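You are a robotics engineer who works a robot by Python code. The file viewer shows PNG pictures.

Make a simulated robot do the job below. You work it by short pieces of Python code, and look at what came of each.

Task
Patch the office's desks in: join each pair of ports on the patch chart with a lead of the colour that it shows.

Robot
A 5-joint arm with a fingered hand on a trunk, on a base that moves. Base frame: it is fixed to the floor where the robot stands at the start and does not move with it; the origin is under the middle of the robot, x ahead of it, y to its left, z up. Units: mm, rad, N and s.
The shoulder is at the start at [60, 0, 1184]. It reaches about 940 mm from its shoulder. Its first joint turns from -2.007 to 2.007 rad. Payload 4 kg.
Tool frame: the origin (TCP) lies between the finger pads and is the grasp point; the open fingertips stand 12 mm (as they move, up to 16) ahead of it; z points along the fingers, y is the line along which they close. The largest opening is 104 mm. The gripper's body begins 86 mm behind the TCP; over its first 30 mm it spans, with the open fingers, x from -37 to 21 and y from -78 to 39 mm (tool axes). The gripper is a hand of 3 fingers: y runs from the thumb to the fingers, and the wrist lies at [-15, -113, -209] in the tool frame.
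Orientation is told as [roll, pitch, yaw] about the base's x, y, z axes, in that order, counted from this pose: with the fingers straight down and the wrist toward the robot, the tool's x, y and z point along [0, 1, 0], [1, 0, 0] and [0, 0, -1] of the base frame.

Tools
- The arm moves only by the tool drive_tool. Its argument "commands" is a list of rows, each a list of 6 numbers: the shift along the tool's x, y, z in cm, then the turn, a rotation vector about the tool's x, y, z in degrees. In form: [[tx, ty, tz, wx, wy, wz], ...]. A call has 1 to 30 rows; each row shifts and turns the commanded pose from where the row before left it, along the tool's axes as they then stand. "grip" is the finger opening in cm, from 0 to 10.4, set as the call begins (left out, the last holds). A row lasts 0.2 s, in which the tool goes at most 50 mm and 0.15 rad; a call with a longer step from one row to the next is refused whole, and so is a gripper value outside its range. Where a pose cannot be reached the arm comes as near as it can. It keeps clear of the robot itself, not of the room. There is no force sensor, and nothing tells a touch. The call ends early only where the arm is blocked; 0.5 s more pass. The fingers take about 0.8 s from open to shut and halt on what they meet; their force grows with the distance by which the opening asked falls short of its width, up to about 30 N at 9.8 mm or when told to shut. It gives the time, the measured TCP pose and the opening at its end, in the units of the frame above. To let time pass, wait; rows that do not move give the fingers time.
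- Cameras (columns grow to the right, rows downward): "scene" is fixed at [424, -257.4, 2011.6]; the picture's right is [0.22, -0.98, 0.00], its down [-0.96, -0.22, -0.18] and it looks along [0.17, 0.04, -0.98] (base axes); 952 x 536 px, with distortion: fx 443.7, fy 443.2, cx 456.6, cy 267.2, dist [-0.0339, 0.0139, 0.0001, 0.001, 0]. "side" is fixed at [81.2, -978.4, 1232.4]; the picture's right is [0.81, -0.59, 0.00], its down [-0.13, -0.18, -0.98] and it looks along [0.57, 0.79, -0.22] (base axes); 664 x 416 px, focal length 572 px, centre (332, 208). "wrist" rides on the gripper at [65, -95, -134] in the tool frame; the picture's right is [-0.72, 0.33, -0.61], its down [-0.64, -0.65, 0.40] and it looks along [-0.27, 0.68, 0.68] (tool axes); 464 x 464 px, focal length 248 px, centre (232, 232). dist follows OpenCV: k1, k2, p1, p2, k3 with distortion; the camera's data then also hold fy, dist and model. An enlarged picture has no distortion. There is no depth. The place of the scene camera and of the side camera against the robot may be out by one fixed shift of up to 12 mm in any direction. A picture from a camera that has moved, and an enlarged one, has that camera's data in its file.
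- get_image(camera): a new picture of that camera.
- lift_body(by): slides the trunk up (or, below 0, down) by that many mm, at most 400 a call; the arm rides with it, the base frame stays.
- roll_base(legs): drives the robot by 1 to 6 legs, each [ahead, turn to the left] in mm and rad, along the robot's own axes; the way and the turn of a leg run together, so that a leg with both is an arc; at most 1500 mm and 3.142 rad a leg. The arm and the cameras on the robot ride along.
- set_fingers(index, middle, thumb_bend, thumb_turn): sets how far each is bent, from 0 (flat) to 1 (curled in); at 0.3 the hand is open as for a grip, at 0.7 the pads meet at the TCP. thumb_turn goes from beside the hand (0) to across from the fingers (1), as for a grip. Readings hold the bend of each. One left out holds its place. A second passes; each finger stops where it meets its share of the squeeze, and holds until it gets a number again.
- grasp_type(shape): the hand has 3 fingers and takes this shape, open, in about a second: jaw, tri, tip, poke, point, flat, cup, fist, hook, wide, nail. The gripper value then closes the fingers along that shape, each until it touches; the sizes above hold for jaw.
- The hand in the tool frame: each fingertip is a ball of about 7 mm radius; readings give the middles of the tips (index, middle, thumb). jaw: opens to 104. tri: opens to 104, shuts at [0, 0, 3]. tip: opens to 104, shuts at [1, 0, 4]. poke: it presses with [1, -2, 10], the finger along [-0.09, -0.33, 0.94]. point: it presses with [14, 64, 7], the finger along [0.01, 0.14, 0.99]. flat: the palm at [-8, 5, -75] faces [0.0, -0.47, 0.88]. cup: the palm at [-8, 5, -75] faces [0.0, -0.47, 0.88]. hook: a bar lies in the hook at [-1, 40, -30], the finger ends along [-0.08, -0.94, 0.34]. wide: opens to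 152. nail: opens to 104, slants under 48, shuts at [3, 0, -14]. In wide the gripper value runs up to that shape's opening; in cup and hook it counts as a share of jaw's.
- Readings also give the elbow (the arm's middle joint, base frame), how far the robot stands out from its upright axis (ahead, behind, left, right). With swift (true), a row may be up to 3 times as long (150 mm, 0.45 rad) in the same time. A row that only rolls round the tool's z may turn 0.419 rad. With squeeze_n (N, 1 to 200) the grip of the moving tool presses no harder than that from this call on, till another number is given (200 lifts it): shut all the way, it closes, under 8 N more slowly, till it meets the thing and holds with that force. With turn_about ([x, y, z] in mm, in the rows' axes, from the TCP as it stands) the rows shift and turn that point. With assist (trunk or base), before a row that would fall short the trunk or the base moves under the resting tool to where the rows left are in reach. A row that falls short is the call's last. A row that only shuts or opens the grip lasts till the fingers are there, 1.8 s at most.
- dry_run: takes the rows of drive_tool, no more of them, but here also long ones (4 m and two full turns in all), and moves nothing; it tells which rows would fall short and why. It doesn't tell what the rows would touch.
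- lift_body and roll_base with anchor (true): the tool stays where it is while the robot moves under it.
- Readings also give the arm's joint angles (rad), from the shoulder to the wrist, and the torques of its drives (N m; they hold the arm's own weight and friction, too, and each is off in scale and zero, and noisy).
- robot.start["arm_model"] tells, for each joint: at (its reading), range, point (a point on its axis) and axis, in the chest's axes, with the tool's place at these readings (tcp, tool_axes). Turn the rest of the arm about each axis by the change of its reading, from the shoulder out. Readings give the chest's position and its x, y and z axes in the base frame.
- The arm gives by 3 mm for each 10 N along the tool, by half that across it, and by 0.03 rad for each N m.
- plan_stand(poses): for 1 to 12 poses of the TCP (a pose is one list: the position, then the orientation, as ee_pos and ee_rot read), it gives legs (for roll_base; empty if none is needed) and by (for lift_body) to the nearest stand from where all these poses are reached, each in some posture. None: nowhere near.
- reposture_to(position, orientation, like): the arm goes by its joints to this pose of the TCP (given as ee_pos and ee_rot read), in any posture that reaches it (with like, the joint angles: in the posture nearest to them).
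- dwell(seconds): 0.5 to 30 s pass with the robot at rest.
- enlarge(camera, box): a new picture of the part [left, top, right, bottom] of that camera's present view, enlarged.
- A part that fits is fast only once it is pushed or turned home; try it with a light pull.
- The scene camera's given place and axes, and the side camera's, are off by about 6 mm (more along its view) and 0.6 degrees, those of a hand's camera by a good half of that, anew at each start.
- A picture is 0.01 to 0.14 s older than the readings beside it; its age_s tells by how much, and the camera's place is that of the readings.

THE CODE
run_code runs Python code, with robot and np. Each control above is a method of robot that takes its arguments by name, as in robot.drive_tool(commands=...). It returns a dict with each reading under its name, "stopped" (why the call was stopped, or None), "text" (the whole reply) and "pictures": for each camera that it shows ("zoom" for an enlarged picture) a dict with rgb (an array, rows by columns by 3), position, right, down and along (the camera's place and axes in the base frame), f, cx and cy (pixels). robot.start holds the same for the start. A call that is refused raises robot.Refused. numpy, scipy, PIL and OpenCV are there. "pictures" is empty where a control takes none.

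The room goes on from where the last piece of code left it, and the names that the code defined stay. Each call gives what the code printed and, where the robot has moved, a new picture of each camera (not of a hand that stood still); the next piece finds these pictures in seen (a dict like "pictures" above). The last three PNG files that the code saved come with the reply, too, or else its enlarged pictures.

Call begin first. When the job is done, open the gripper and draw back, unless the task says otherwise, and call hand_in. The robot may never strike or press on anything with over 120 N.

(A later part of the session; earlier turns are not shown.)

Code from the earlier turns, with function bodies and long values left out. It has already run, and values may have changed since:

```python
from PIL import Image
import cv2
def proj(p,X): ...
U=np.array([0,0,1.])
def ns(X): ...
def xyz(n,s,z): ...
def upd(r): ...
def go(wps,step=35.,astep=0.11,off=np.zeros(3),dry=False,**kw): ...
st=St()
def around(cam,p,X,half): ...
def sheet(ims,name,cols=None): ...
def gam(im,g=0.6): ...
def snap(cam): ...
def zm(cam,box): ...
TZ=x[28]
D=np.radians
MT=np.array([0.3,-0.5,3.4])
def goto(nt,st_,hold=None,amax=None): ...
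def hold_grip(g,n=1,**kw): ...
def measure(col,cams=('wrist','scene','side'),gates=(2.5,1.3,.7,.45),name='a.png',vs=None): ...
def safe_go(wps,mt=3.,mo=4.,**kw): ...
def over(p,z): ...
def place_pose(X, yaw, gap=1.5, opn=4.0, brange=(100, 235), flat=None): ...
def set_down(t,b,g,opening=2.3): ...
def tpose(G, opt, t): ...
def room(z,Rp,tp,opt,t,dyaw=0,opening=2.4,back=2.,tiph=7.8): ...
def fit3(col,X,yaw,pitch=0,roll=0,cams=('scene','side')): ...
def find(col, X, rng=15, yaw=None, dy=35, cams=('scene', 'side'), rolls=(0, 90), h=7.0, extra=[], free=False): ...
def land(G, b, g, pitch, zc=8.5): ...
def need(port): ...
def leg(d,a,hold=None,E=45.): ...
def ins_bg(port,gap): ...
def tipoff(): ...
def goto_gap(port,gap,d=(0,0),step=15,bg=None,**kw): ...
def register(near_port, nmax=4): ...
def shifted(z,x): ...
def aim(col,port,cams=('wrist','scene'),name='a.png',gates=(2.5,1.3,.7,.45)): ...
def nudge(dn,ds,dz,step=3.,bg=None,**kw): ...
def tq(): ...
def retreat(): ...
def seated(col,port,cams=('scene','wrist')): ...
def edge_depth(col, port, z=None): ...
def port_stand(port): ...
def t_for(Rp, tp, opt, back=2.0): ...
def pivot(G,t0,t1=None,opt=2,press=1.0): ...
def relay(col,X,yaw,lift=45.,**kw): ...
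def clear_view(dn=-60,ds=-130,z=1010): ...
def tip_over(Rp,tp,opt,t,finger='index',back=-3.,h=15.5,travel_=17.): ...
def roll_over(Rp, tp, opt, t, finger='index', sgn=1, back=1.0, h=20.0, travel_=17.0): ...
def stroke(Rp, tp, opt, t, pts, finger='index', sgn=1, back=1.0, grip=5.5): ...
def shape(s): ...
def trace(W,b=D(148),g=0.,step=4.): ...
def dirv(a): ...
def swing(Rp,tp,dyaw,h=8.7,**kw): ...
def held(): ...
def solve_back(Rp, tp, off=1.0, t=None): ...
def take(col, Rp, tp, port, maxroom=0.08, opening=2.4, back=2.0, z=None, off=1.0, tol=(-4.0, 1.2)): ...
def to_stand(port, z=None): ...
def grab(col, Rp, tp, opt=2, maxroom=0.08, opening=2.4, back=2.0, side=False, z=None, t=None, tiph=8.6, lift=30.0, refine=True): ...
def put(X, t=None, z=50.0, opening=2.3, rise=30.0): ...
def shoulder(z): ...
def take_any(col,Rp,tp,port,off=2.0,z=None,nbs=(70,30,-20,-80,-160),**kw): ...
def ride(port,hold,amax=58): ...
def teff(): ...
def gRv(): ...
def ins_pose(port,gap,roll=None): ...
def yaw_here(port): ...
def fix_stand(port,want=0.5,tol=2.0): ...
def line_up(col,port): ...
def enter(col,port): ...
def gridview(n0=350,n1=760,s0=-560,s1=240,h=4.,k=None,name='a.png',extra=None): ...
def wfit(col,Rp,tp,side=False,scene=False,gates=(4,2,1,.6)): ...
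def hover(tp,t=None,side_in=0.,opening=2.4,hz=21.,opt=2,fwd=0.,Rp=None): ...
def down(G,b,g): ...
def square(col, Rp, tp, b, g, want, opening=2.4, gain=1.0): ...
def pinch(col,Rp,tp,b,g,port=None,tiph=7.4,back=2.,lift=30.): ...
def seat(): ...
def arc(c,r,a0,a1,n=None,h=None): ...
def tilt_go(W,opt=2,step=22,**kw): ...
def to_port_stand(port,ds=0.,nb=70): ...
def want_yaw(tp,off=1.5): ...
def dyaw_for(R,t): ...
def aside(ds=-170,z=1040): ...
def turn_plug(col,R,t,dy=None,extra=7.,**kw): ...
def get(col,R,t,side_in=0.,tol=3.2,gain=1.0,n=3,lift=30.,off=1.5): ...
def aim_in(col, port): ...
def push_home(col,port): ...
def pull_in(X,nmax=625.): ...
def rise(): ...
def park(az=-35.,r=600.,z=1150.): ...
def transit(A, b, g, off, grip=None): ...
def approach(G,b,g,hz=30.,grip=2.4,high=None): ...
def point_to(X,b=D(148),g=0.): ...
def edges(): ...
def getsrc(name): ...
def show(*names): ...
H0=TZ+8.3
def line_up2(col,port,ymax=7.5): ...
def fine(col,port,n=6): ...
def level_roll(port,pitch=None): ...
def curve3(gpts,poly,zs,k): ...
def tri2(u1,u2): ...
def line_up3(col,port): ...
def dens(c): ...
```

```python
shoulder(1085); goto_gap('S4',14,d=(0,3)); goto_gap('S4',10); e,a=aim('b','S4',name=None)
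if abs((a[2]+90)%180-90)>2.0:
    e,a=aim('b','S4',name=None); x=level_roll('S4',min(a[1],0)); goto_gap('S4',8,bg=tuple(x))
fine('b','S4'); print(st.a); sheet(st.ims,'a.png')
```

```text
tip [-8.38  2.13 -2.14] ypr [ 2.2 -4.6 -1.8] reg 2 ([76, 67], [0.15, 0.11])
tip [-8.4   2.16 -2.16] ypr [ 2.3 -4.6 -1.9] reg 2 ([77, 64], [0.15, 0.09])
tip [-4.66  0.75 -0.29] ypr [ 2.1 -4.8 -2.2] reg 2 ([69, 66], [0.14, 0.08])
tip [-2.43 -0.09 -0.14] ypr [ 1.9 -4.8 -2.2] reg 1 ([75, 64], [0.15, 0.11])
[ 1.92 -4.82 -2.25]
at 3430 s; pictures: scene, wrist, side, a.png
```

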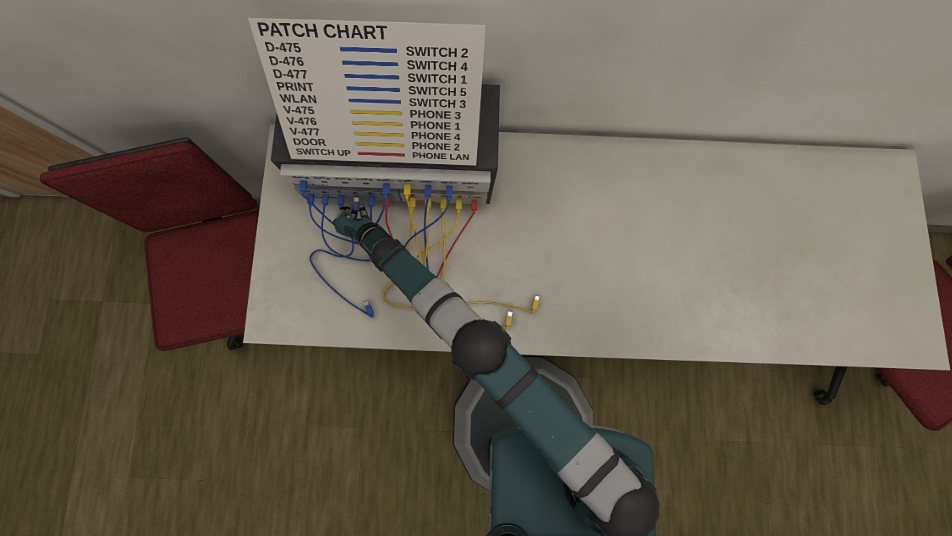

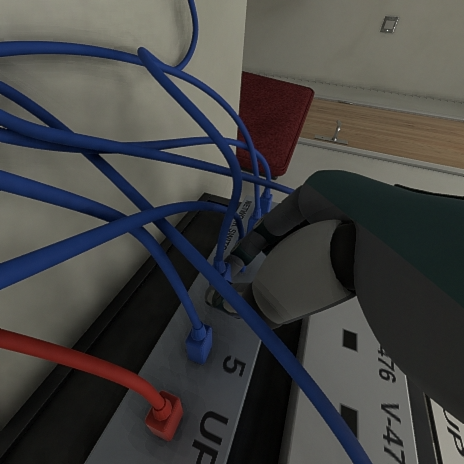

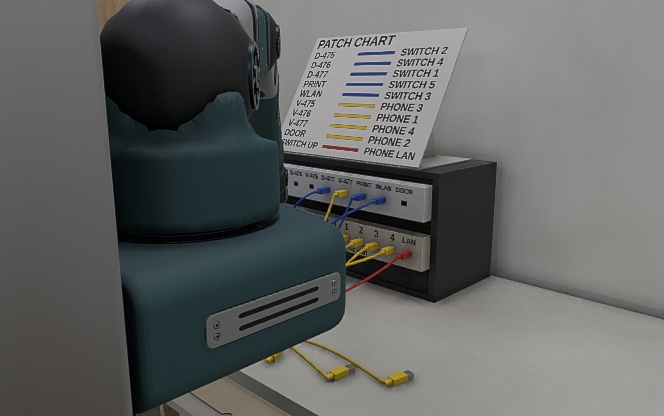

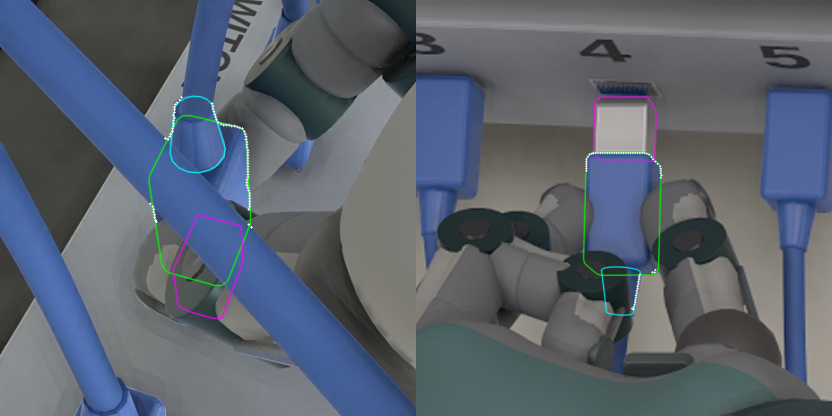

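```python
enter('b','S4'); sheet(st.i0+st.ims,'a.png',2)
```

```text
tip [2.62 0.11 0.03] ypr [ 1.7 -5.4 -2. ] reg 1 ([67, 65], [0.18, 0.11])
tip [3.3  0.08 0.27] ypr [ 1.  -0.4 -1.7] reg 1 ([67, 69], [0.17, 0.12])
 J1 1.4
at 3432 s; pictures: scene, wrist, side, a.png
```

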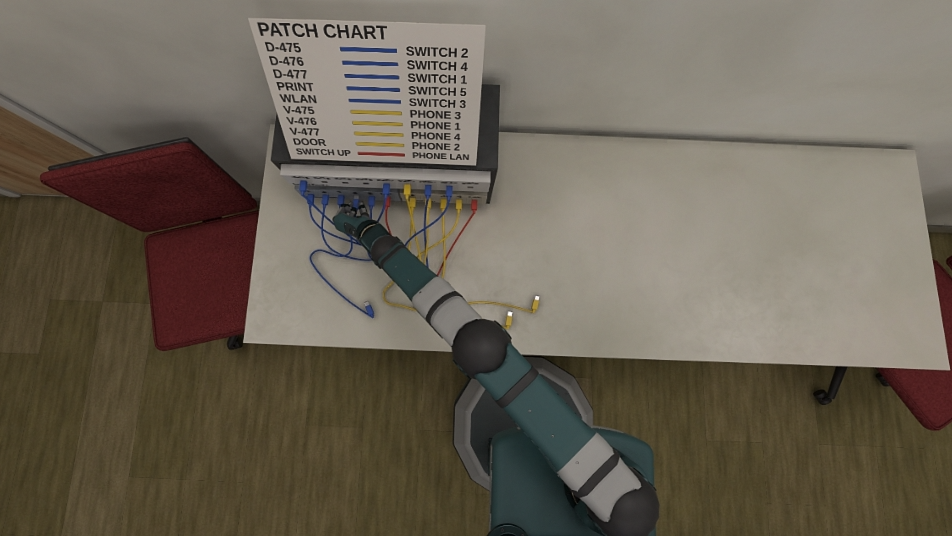

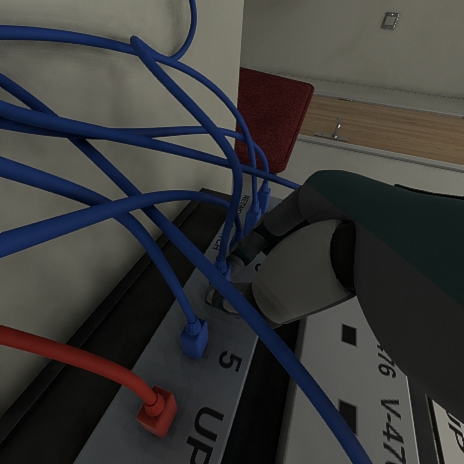

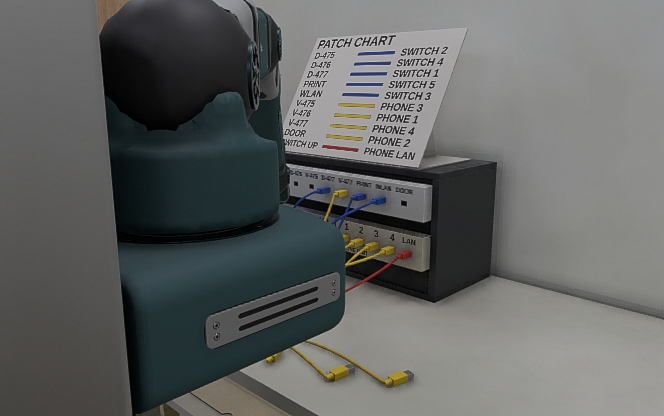

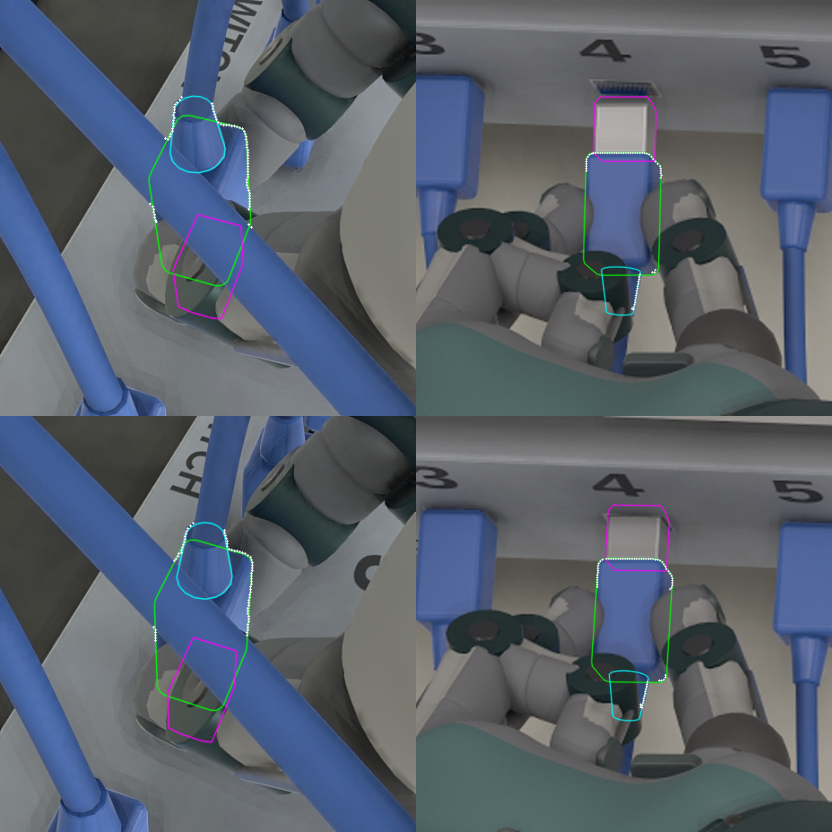

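```python
push_home('b','S4'); park(0,560,1120); edges(); o=gridview(350,800,-450,200,name='b.png')
```

```text
tip [ 6.97 -0.31  0.58] ypr [-1.  -0.6  0.5] reg 1 ([67, 58], [0.13, 0.13])
 J1 3.2 edge -6.4
tip [ 9.25 -0.42  0.4 ] ypr [-2.9  1.   0.8] reg 1 ([62, 58], [0.11, 0.13])
 J1 7.1 edge -3.9
tip [13.56  0.08  0.09] ypr [ 0.4  0.5 -2.4] reg 1 ([50, 67], [0.15, 0.14])
 fit distrusted
 J1 7.1 edge 0.2
 pull J1 -1.9 edge 0.1
S4 edge after release -0.0
{'D475': -0.0, 'D477': -0.1, 'V477': 0.1, 'PRINT': -0.0, 'WLAN': -0.0, 'S1': 0.1, 'S2': -0.5, 'S3': -0.1, 'S4': -0.0, 'S5': -0.0, 'UP': -0.4, 'P1': 0.1, 'P2': -12.1, 'P3': 0.1, 'P4': -0.0, 'LAN': 0.1}
at 3448 s; pictures: scene, wrist, side, a.png, b.png
```

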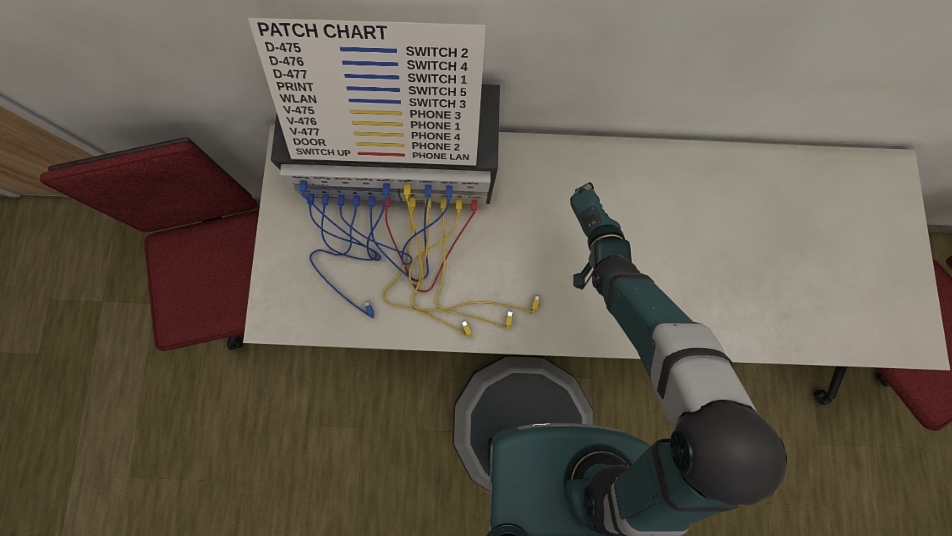

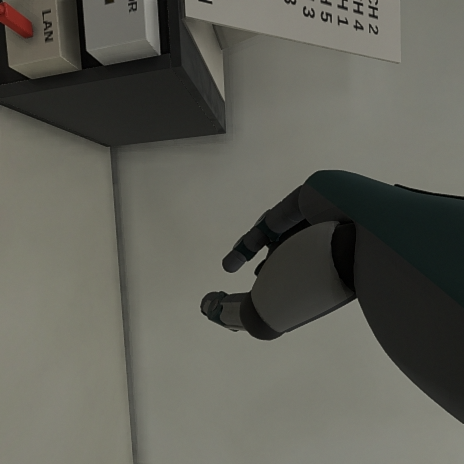

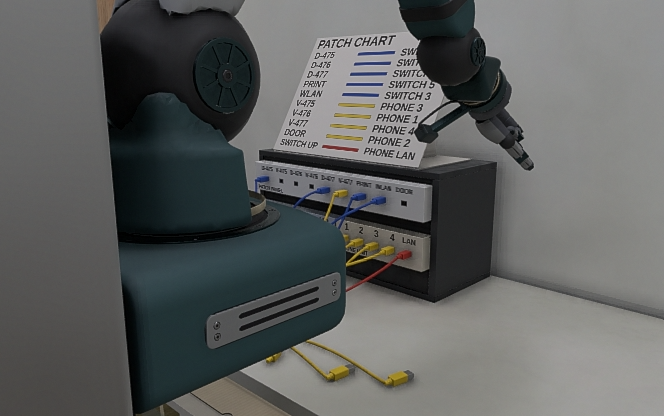

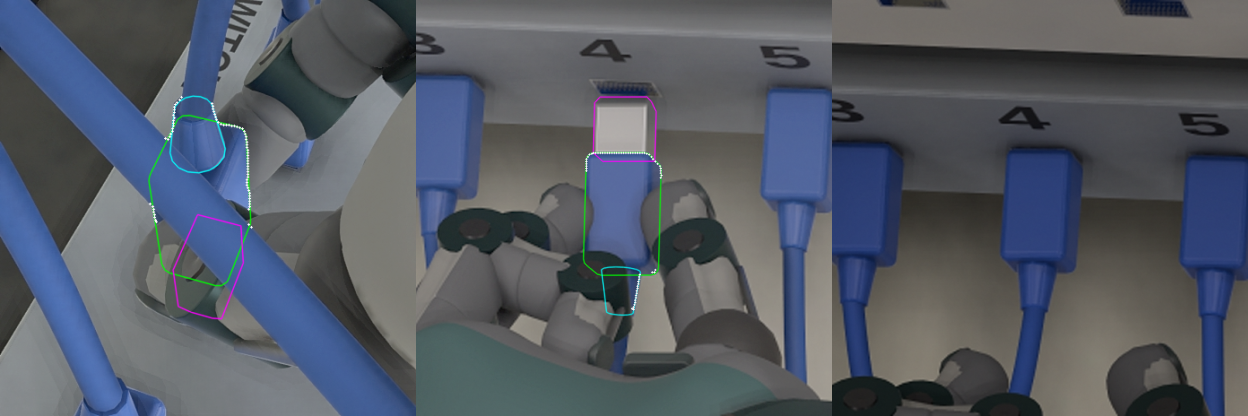

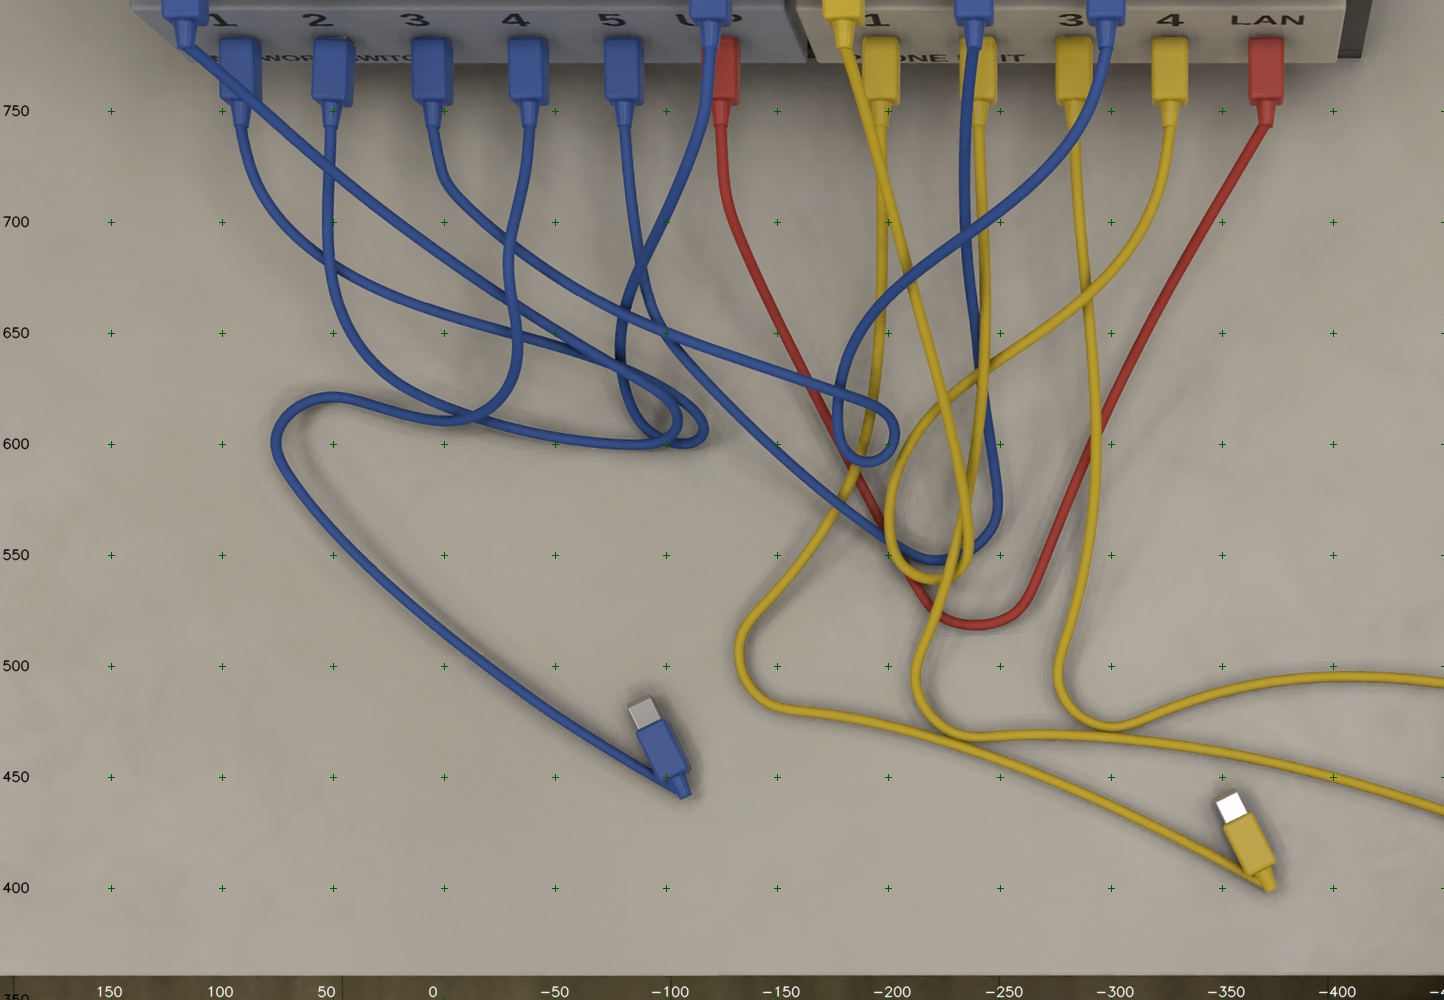

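```python
shoulder(1100)
trace([xyz(585,45,H0),xyz(565,65,H0),xyz(530,100,H0),xyz(495,130,H0)],step=5)
park(0,560,1120); o=gridview(350,800,-300,240,name='a.png')
```

```text
down err [-0.07 -0.13 -1.52]
at 3477 s; pictures: scene, wrist, side, a.png
```

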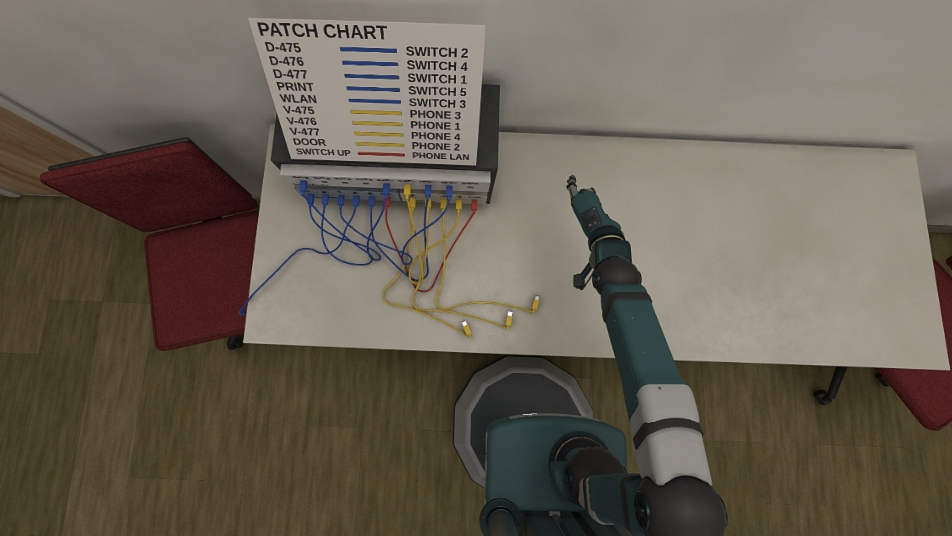

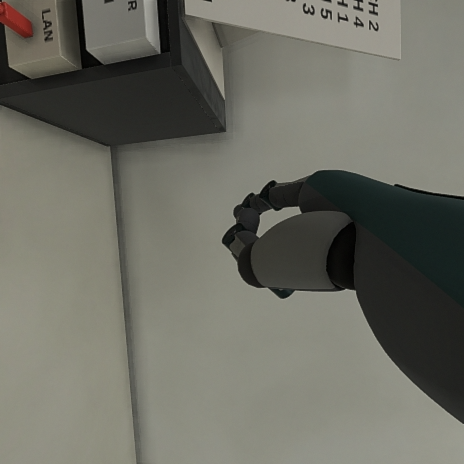

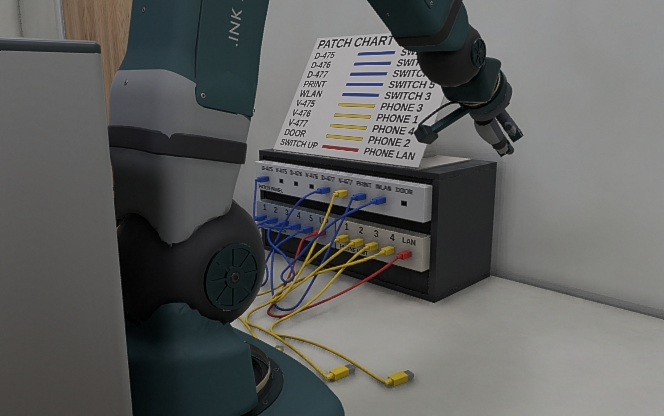

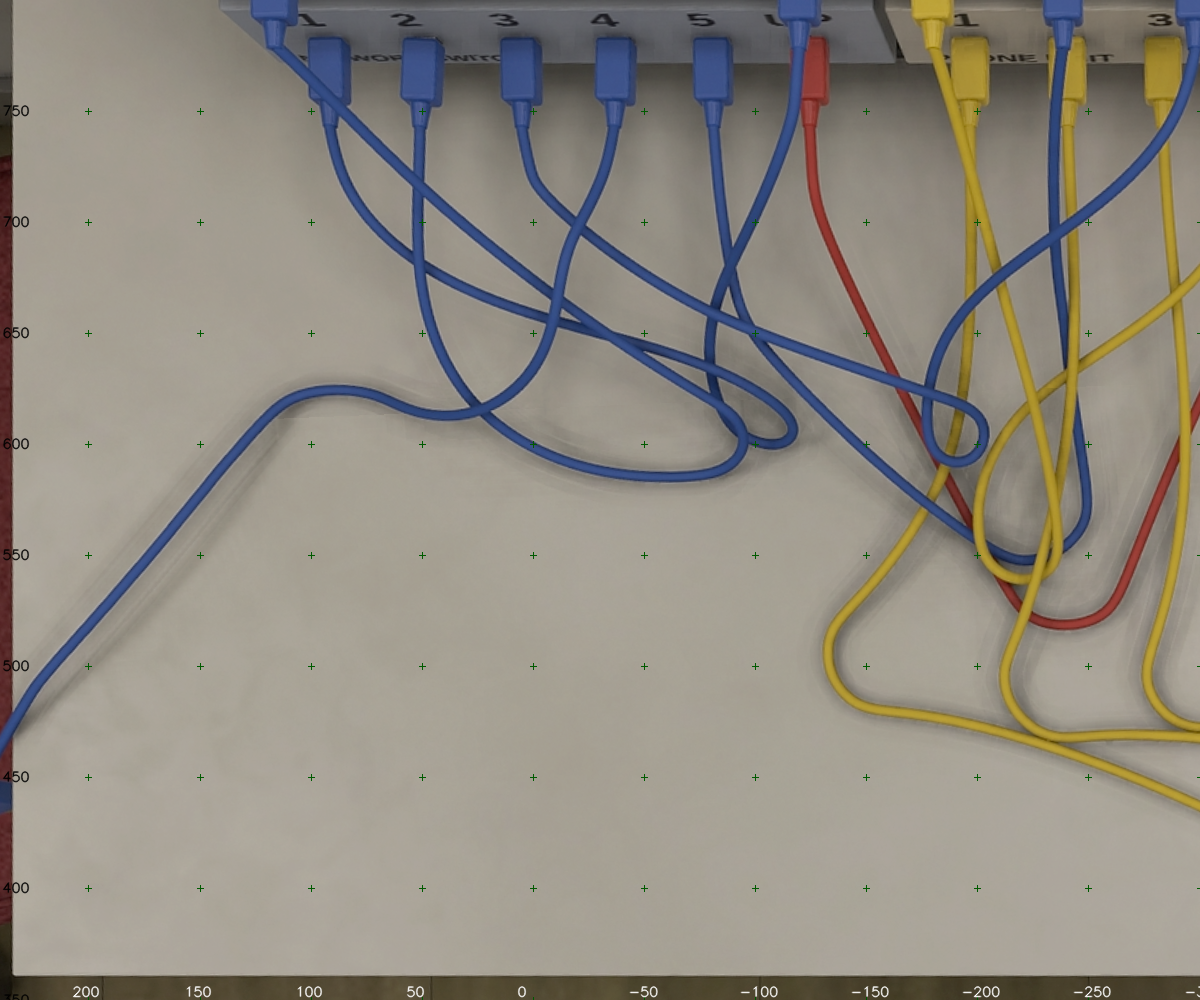

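```python
z=zm('scene',(215,240,345,335)); Image.fromarray(gam(z['rgb'],0.75)).save('a.png'); o=gridview(360,680,60,330,name='b.png')
```

```text
at 3477 s; pictures: a.png, b.png
```

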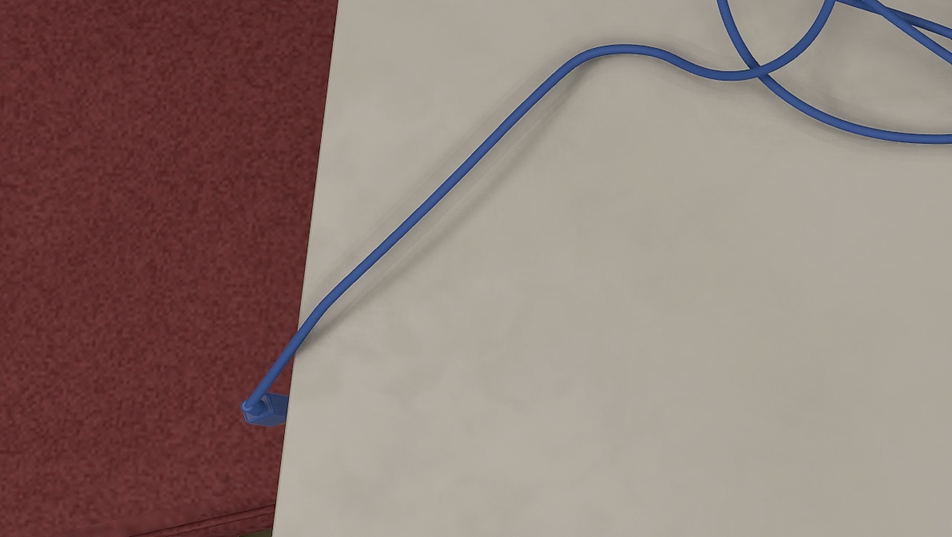

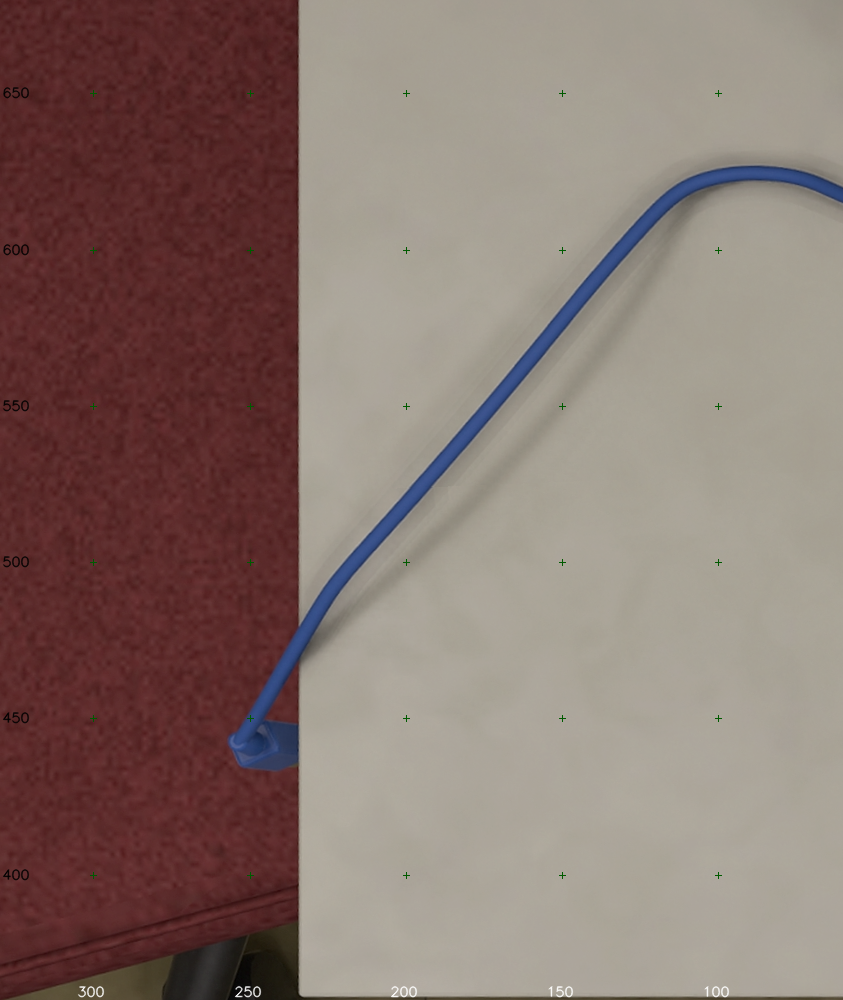

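```python
goto(70,-500); shoulder(1080)
trace([xyz(548,213,H0),xyz(520,192,H0),xyz(495,165,H0),xyz(475,135,H0)],b=D(136),step=4)
o=gridview(330,700,-100,330,name='a.png')
```

```text
down err [-0.6  -0.51  0.35]
at 3509 s; pictures: scene, wrist, side, a.png
```

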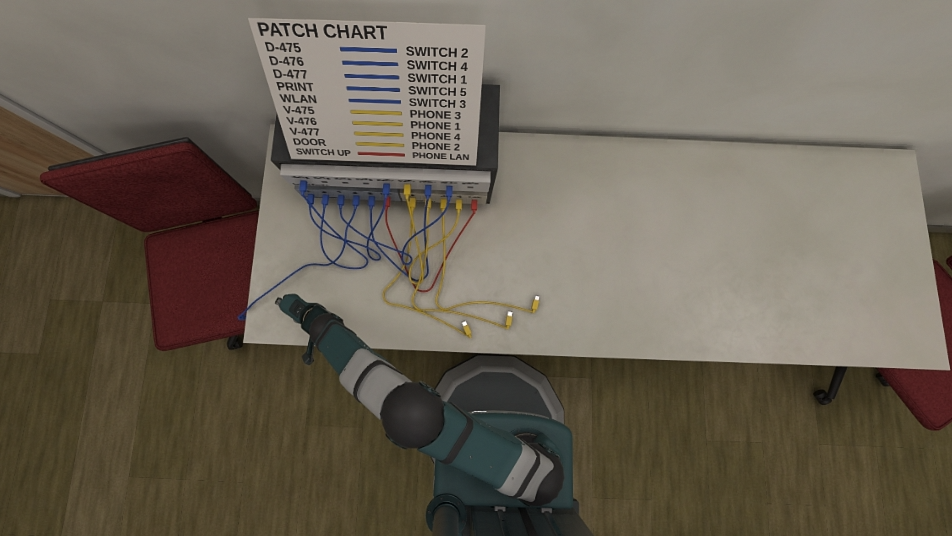

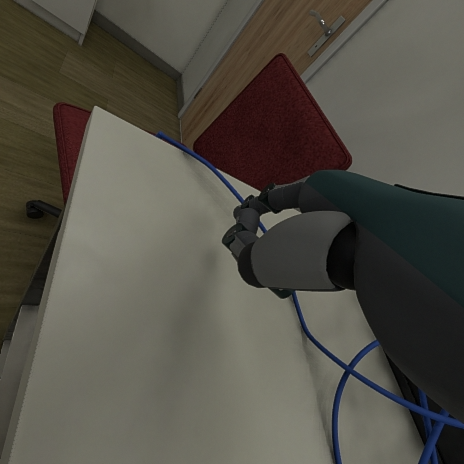

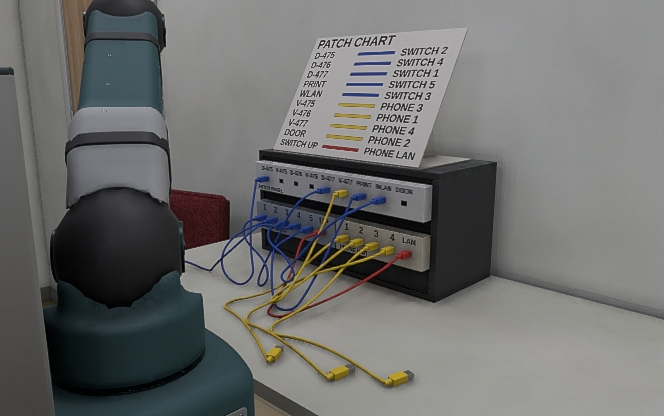

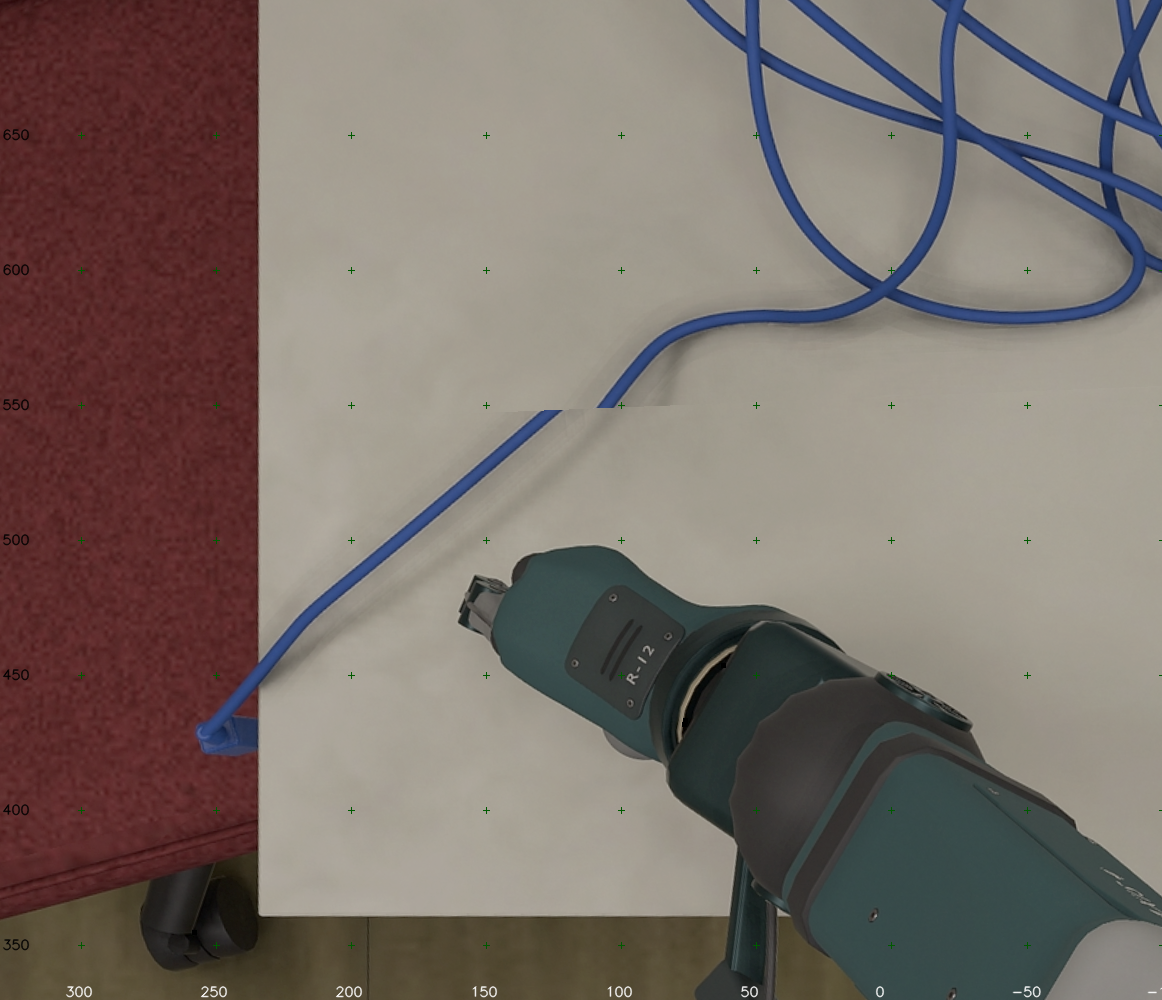

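```python
rise(); shape('tip'); b,g,y=tpose(xyz(490,200,TZ+70),2,-15.); print(y)
transit(xyz(470,160,1040),b,g,MT,3.0); safe_go([(xyz(460,150,TZ+110),b,g)],off=MT); upd(robot.dwell(seconds=1))
zw=around('wrist',snap('wrist'),xyz(490,200,TZ+10),110); zs=zm('scene',(215,250,345,335))
Image.fromarray(cv2.resize(gam(zw['rgb'],0.75),None,fx=2,fy=2)).save('a.png'); Image.fromarray(gam(zs['rgb'],0.75)).save('b.png')
```

```text
-48.280285382791085
at 3516 s; pictures: scene, wrist, side, a.png, b.png
```

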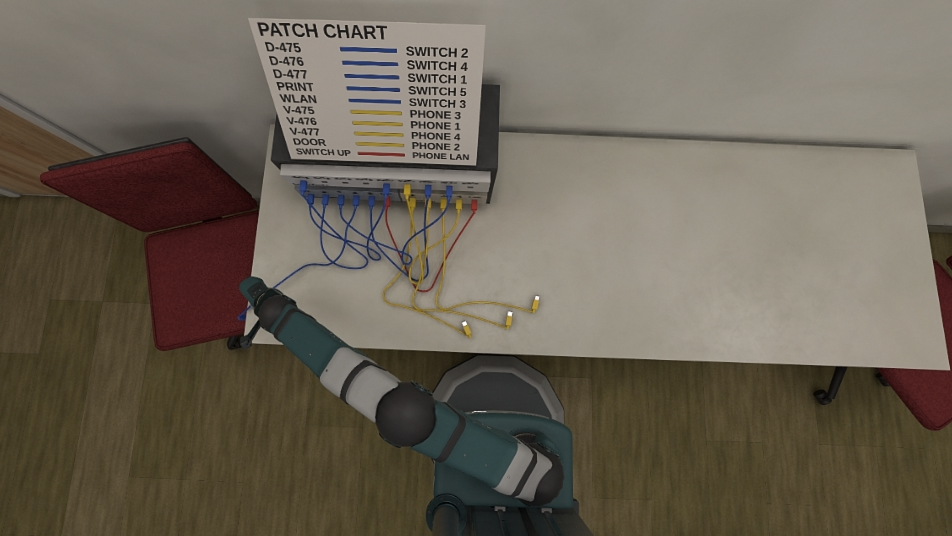

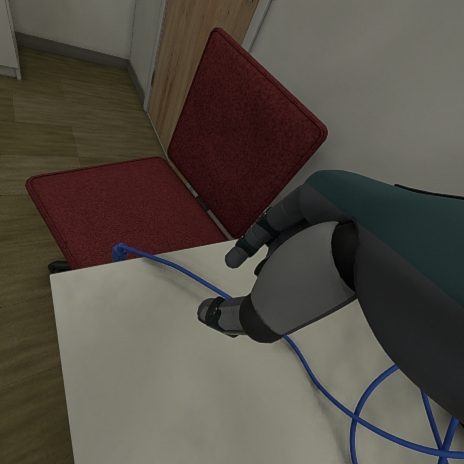

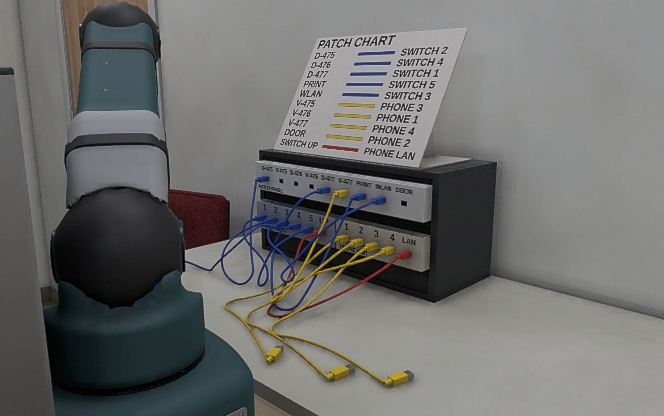

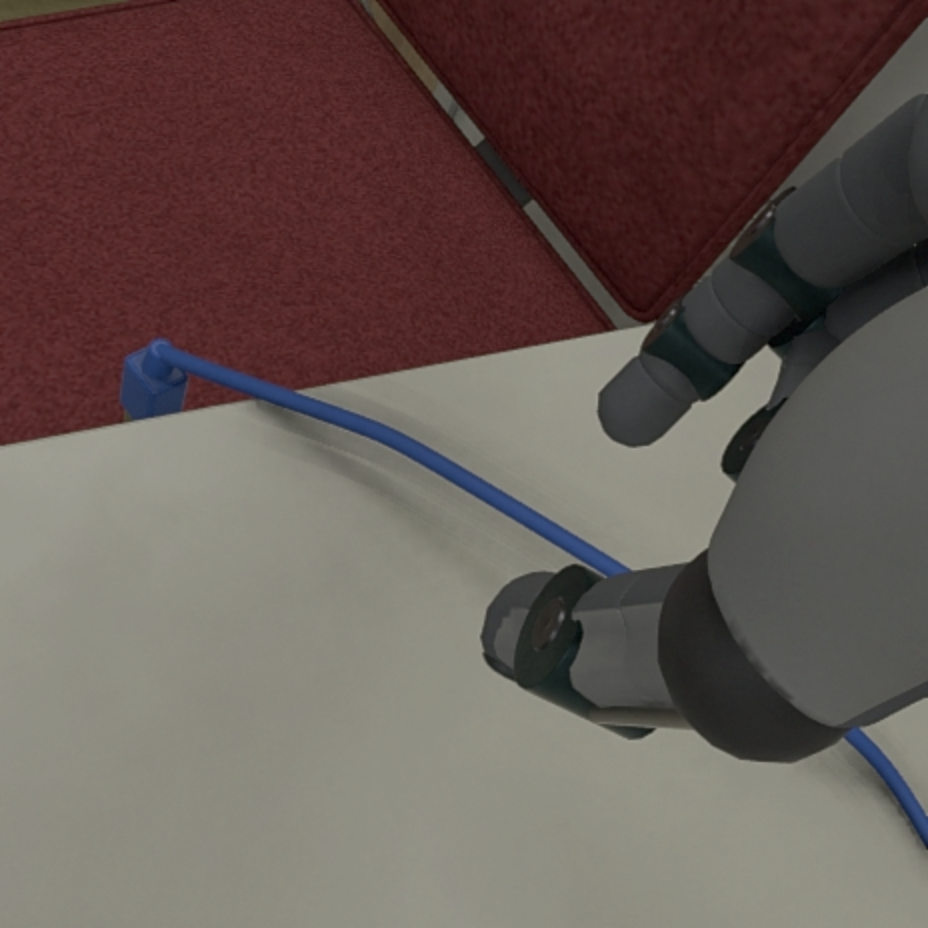

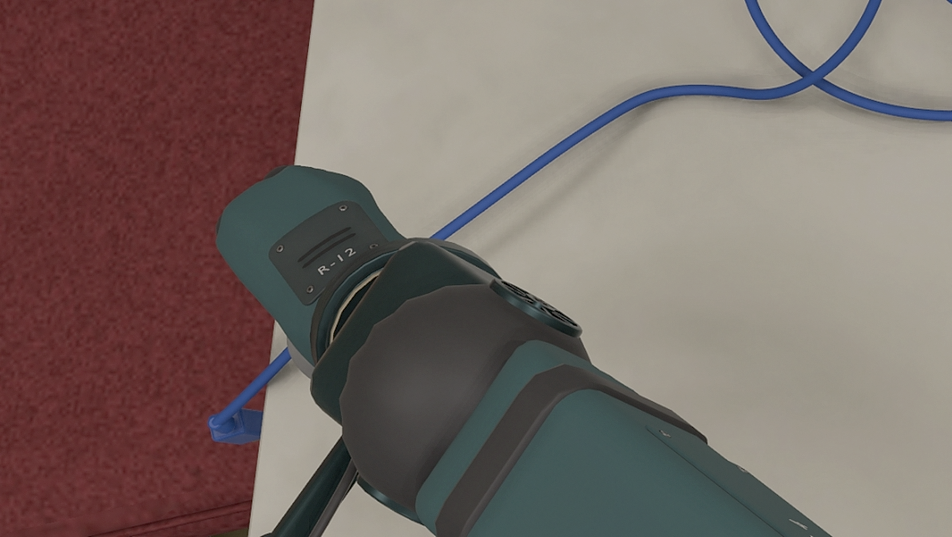

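```python
c=curve3([(448,236),(472,216),(490,194),(505,176),(520,158)],[(165,350),(260,390),(330,415),(390,437),(480,487),(560,535),(625,573),(700,620)],zw,2); print(c)
Gc=xyz(c[2,0],c[2,1],TZ+c[2,2]); yc=np.degrees(np.arctan2(c[3,1]-c[1,1],c[3,0]-c[1,0])); print(yc)
ts=np.arange(-40,30.); tt=ts[np.argmin([abs(tpose(Gc,2,x)[2]-yc) for x in ts])]; b,g,y=tpose(Gc,2,tt); print(tt,y)
safe_go([(Gc+U*40,b,g),(Gc+U*12,b,g)],off=MT,grip=2.6,step=15); go([(Gc,b,g)],off=MT,step=4); print(ns(st.p+st.R@MT-Gc))
z=around('wrist',snap('wrist'),Gc,45); Image.fromarray(cv2.resize(gam(z['rgb'],0.75),None,fx=1.6,fy=1.6)).save('a.png'); print(proj(z,np.array([Gc]))*1.6)
```

```text
[[448. 238.   0.   1.]
 [471. 213.  11.   0.]
 [488. 186.  23.   1.]
 [503. 167.  26.   0.]
 [517. 149.  27.   0.]]
-55.175510843043206
-21.0 -55.42703281237622
[ 0.2   1.29 -0.27]
[[371.49 371.19]]
at 3519 s; pictures: scene, wrist, side, a.png
```

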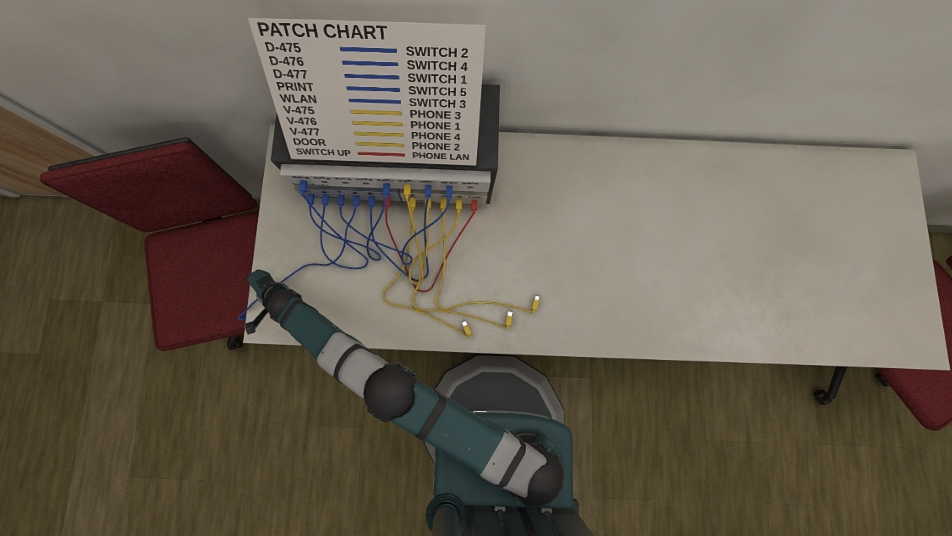

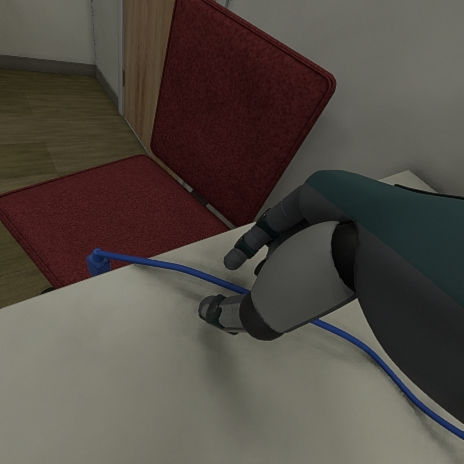

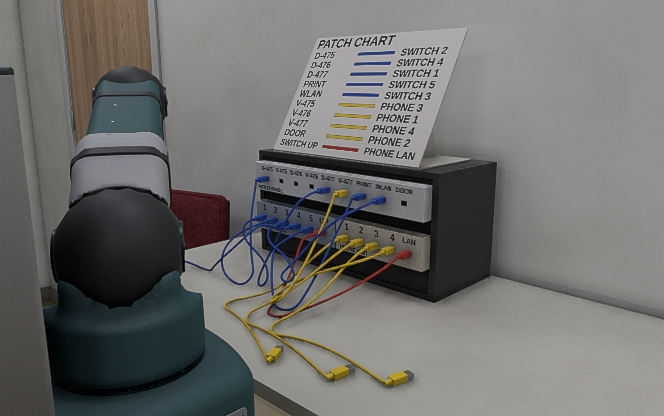

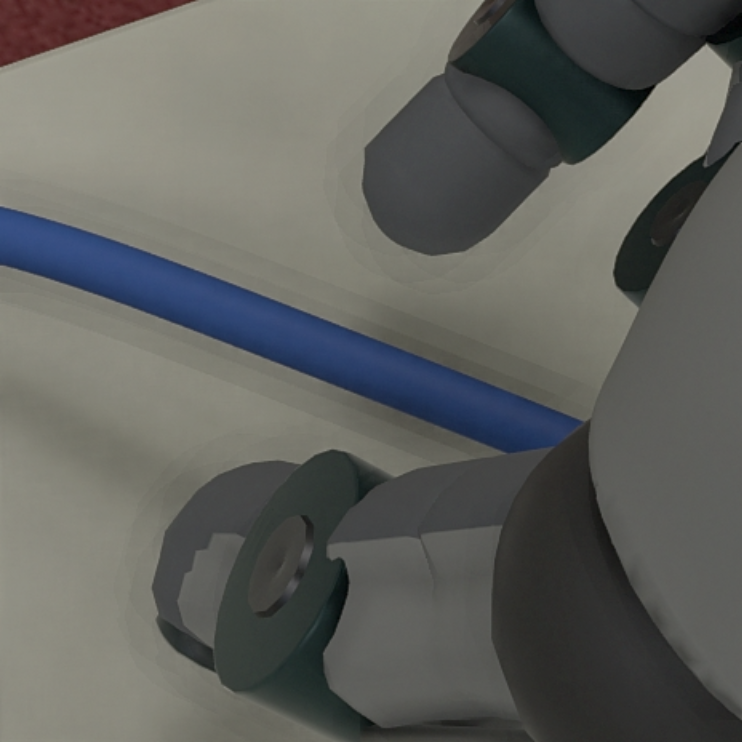

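```python
go([(Gc-U*9,b,g)],off=MT,step=3); hold_grip(0,3,squeeze_n=6); print(st.tips,st.r['opening'])
tilt_go([(488,186,50,-21),(486,182,90,-18)],step=8)
o=gridview(330,700,-100,330,name='a.png')
tilt_go([(470,130,92,0),(462,80,92,18)],step=10)
```

```text
[[  2.1   3.3   3.6]
 [ -9.   -4.3 -51.8]
 [  0.4  -5.8   2.9]] 0.0
at 3527 s; pictures: scene, wrist, side, a.png
```

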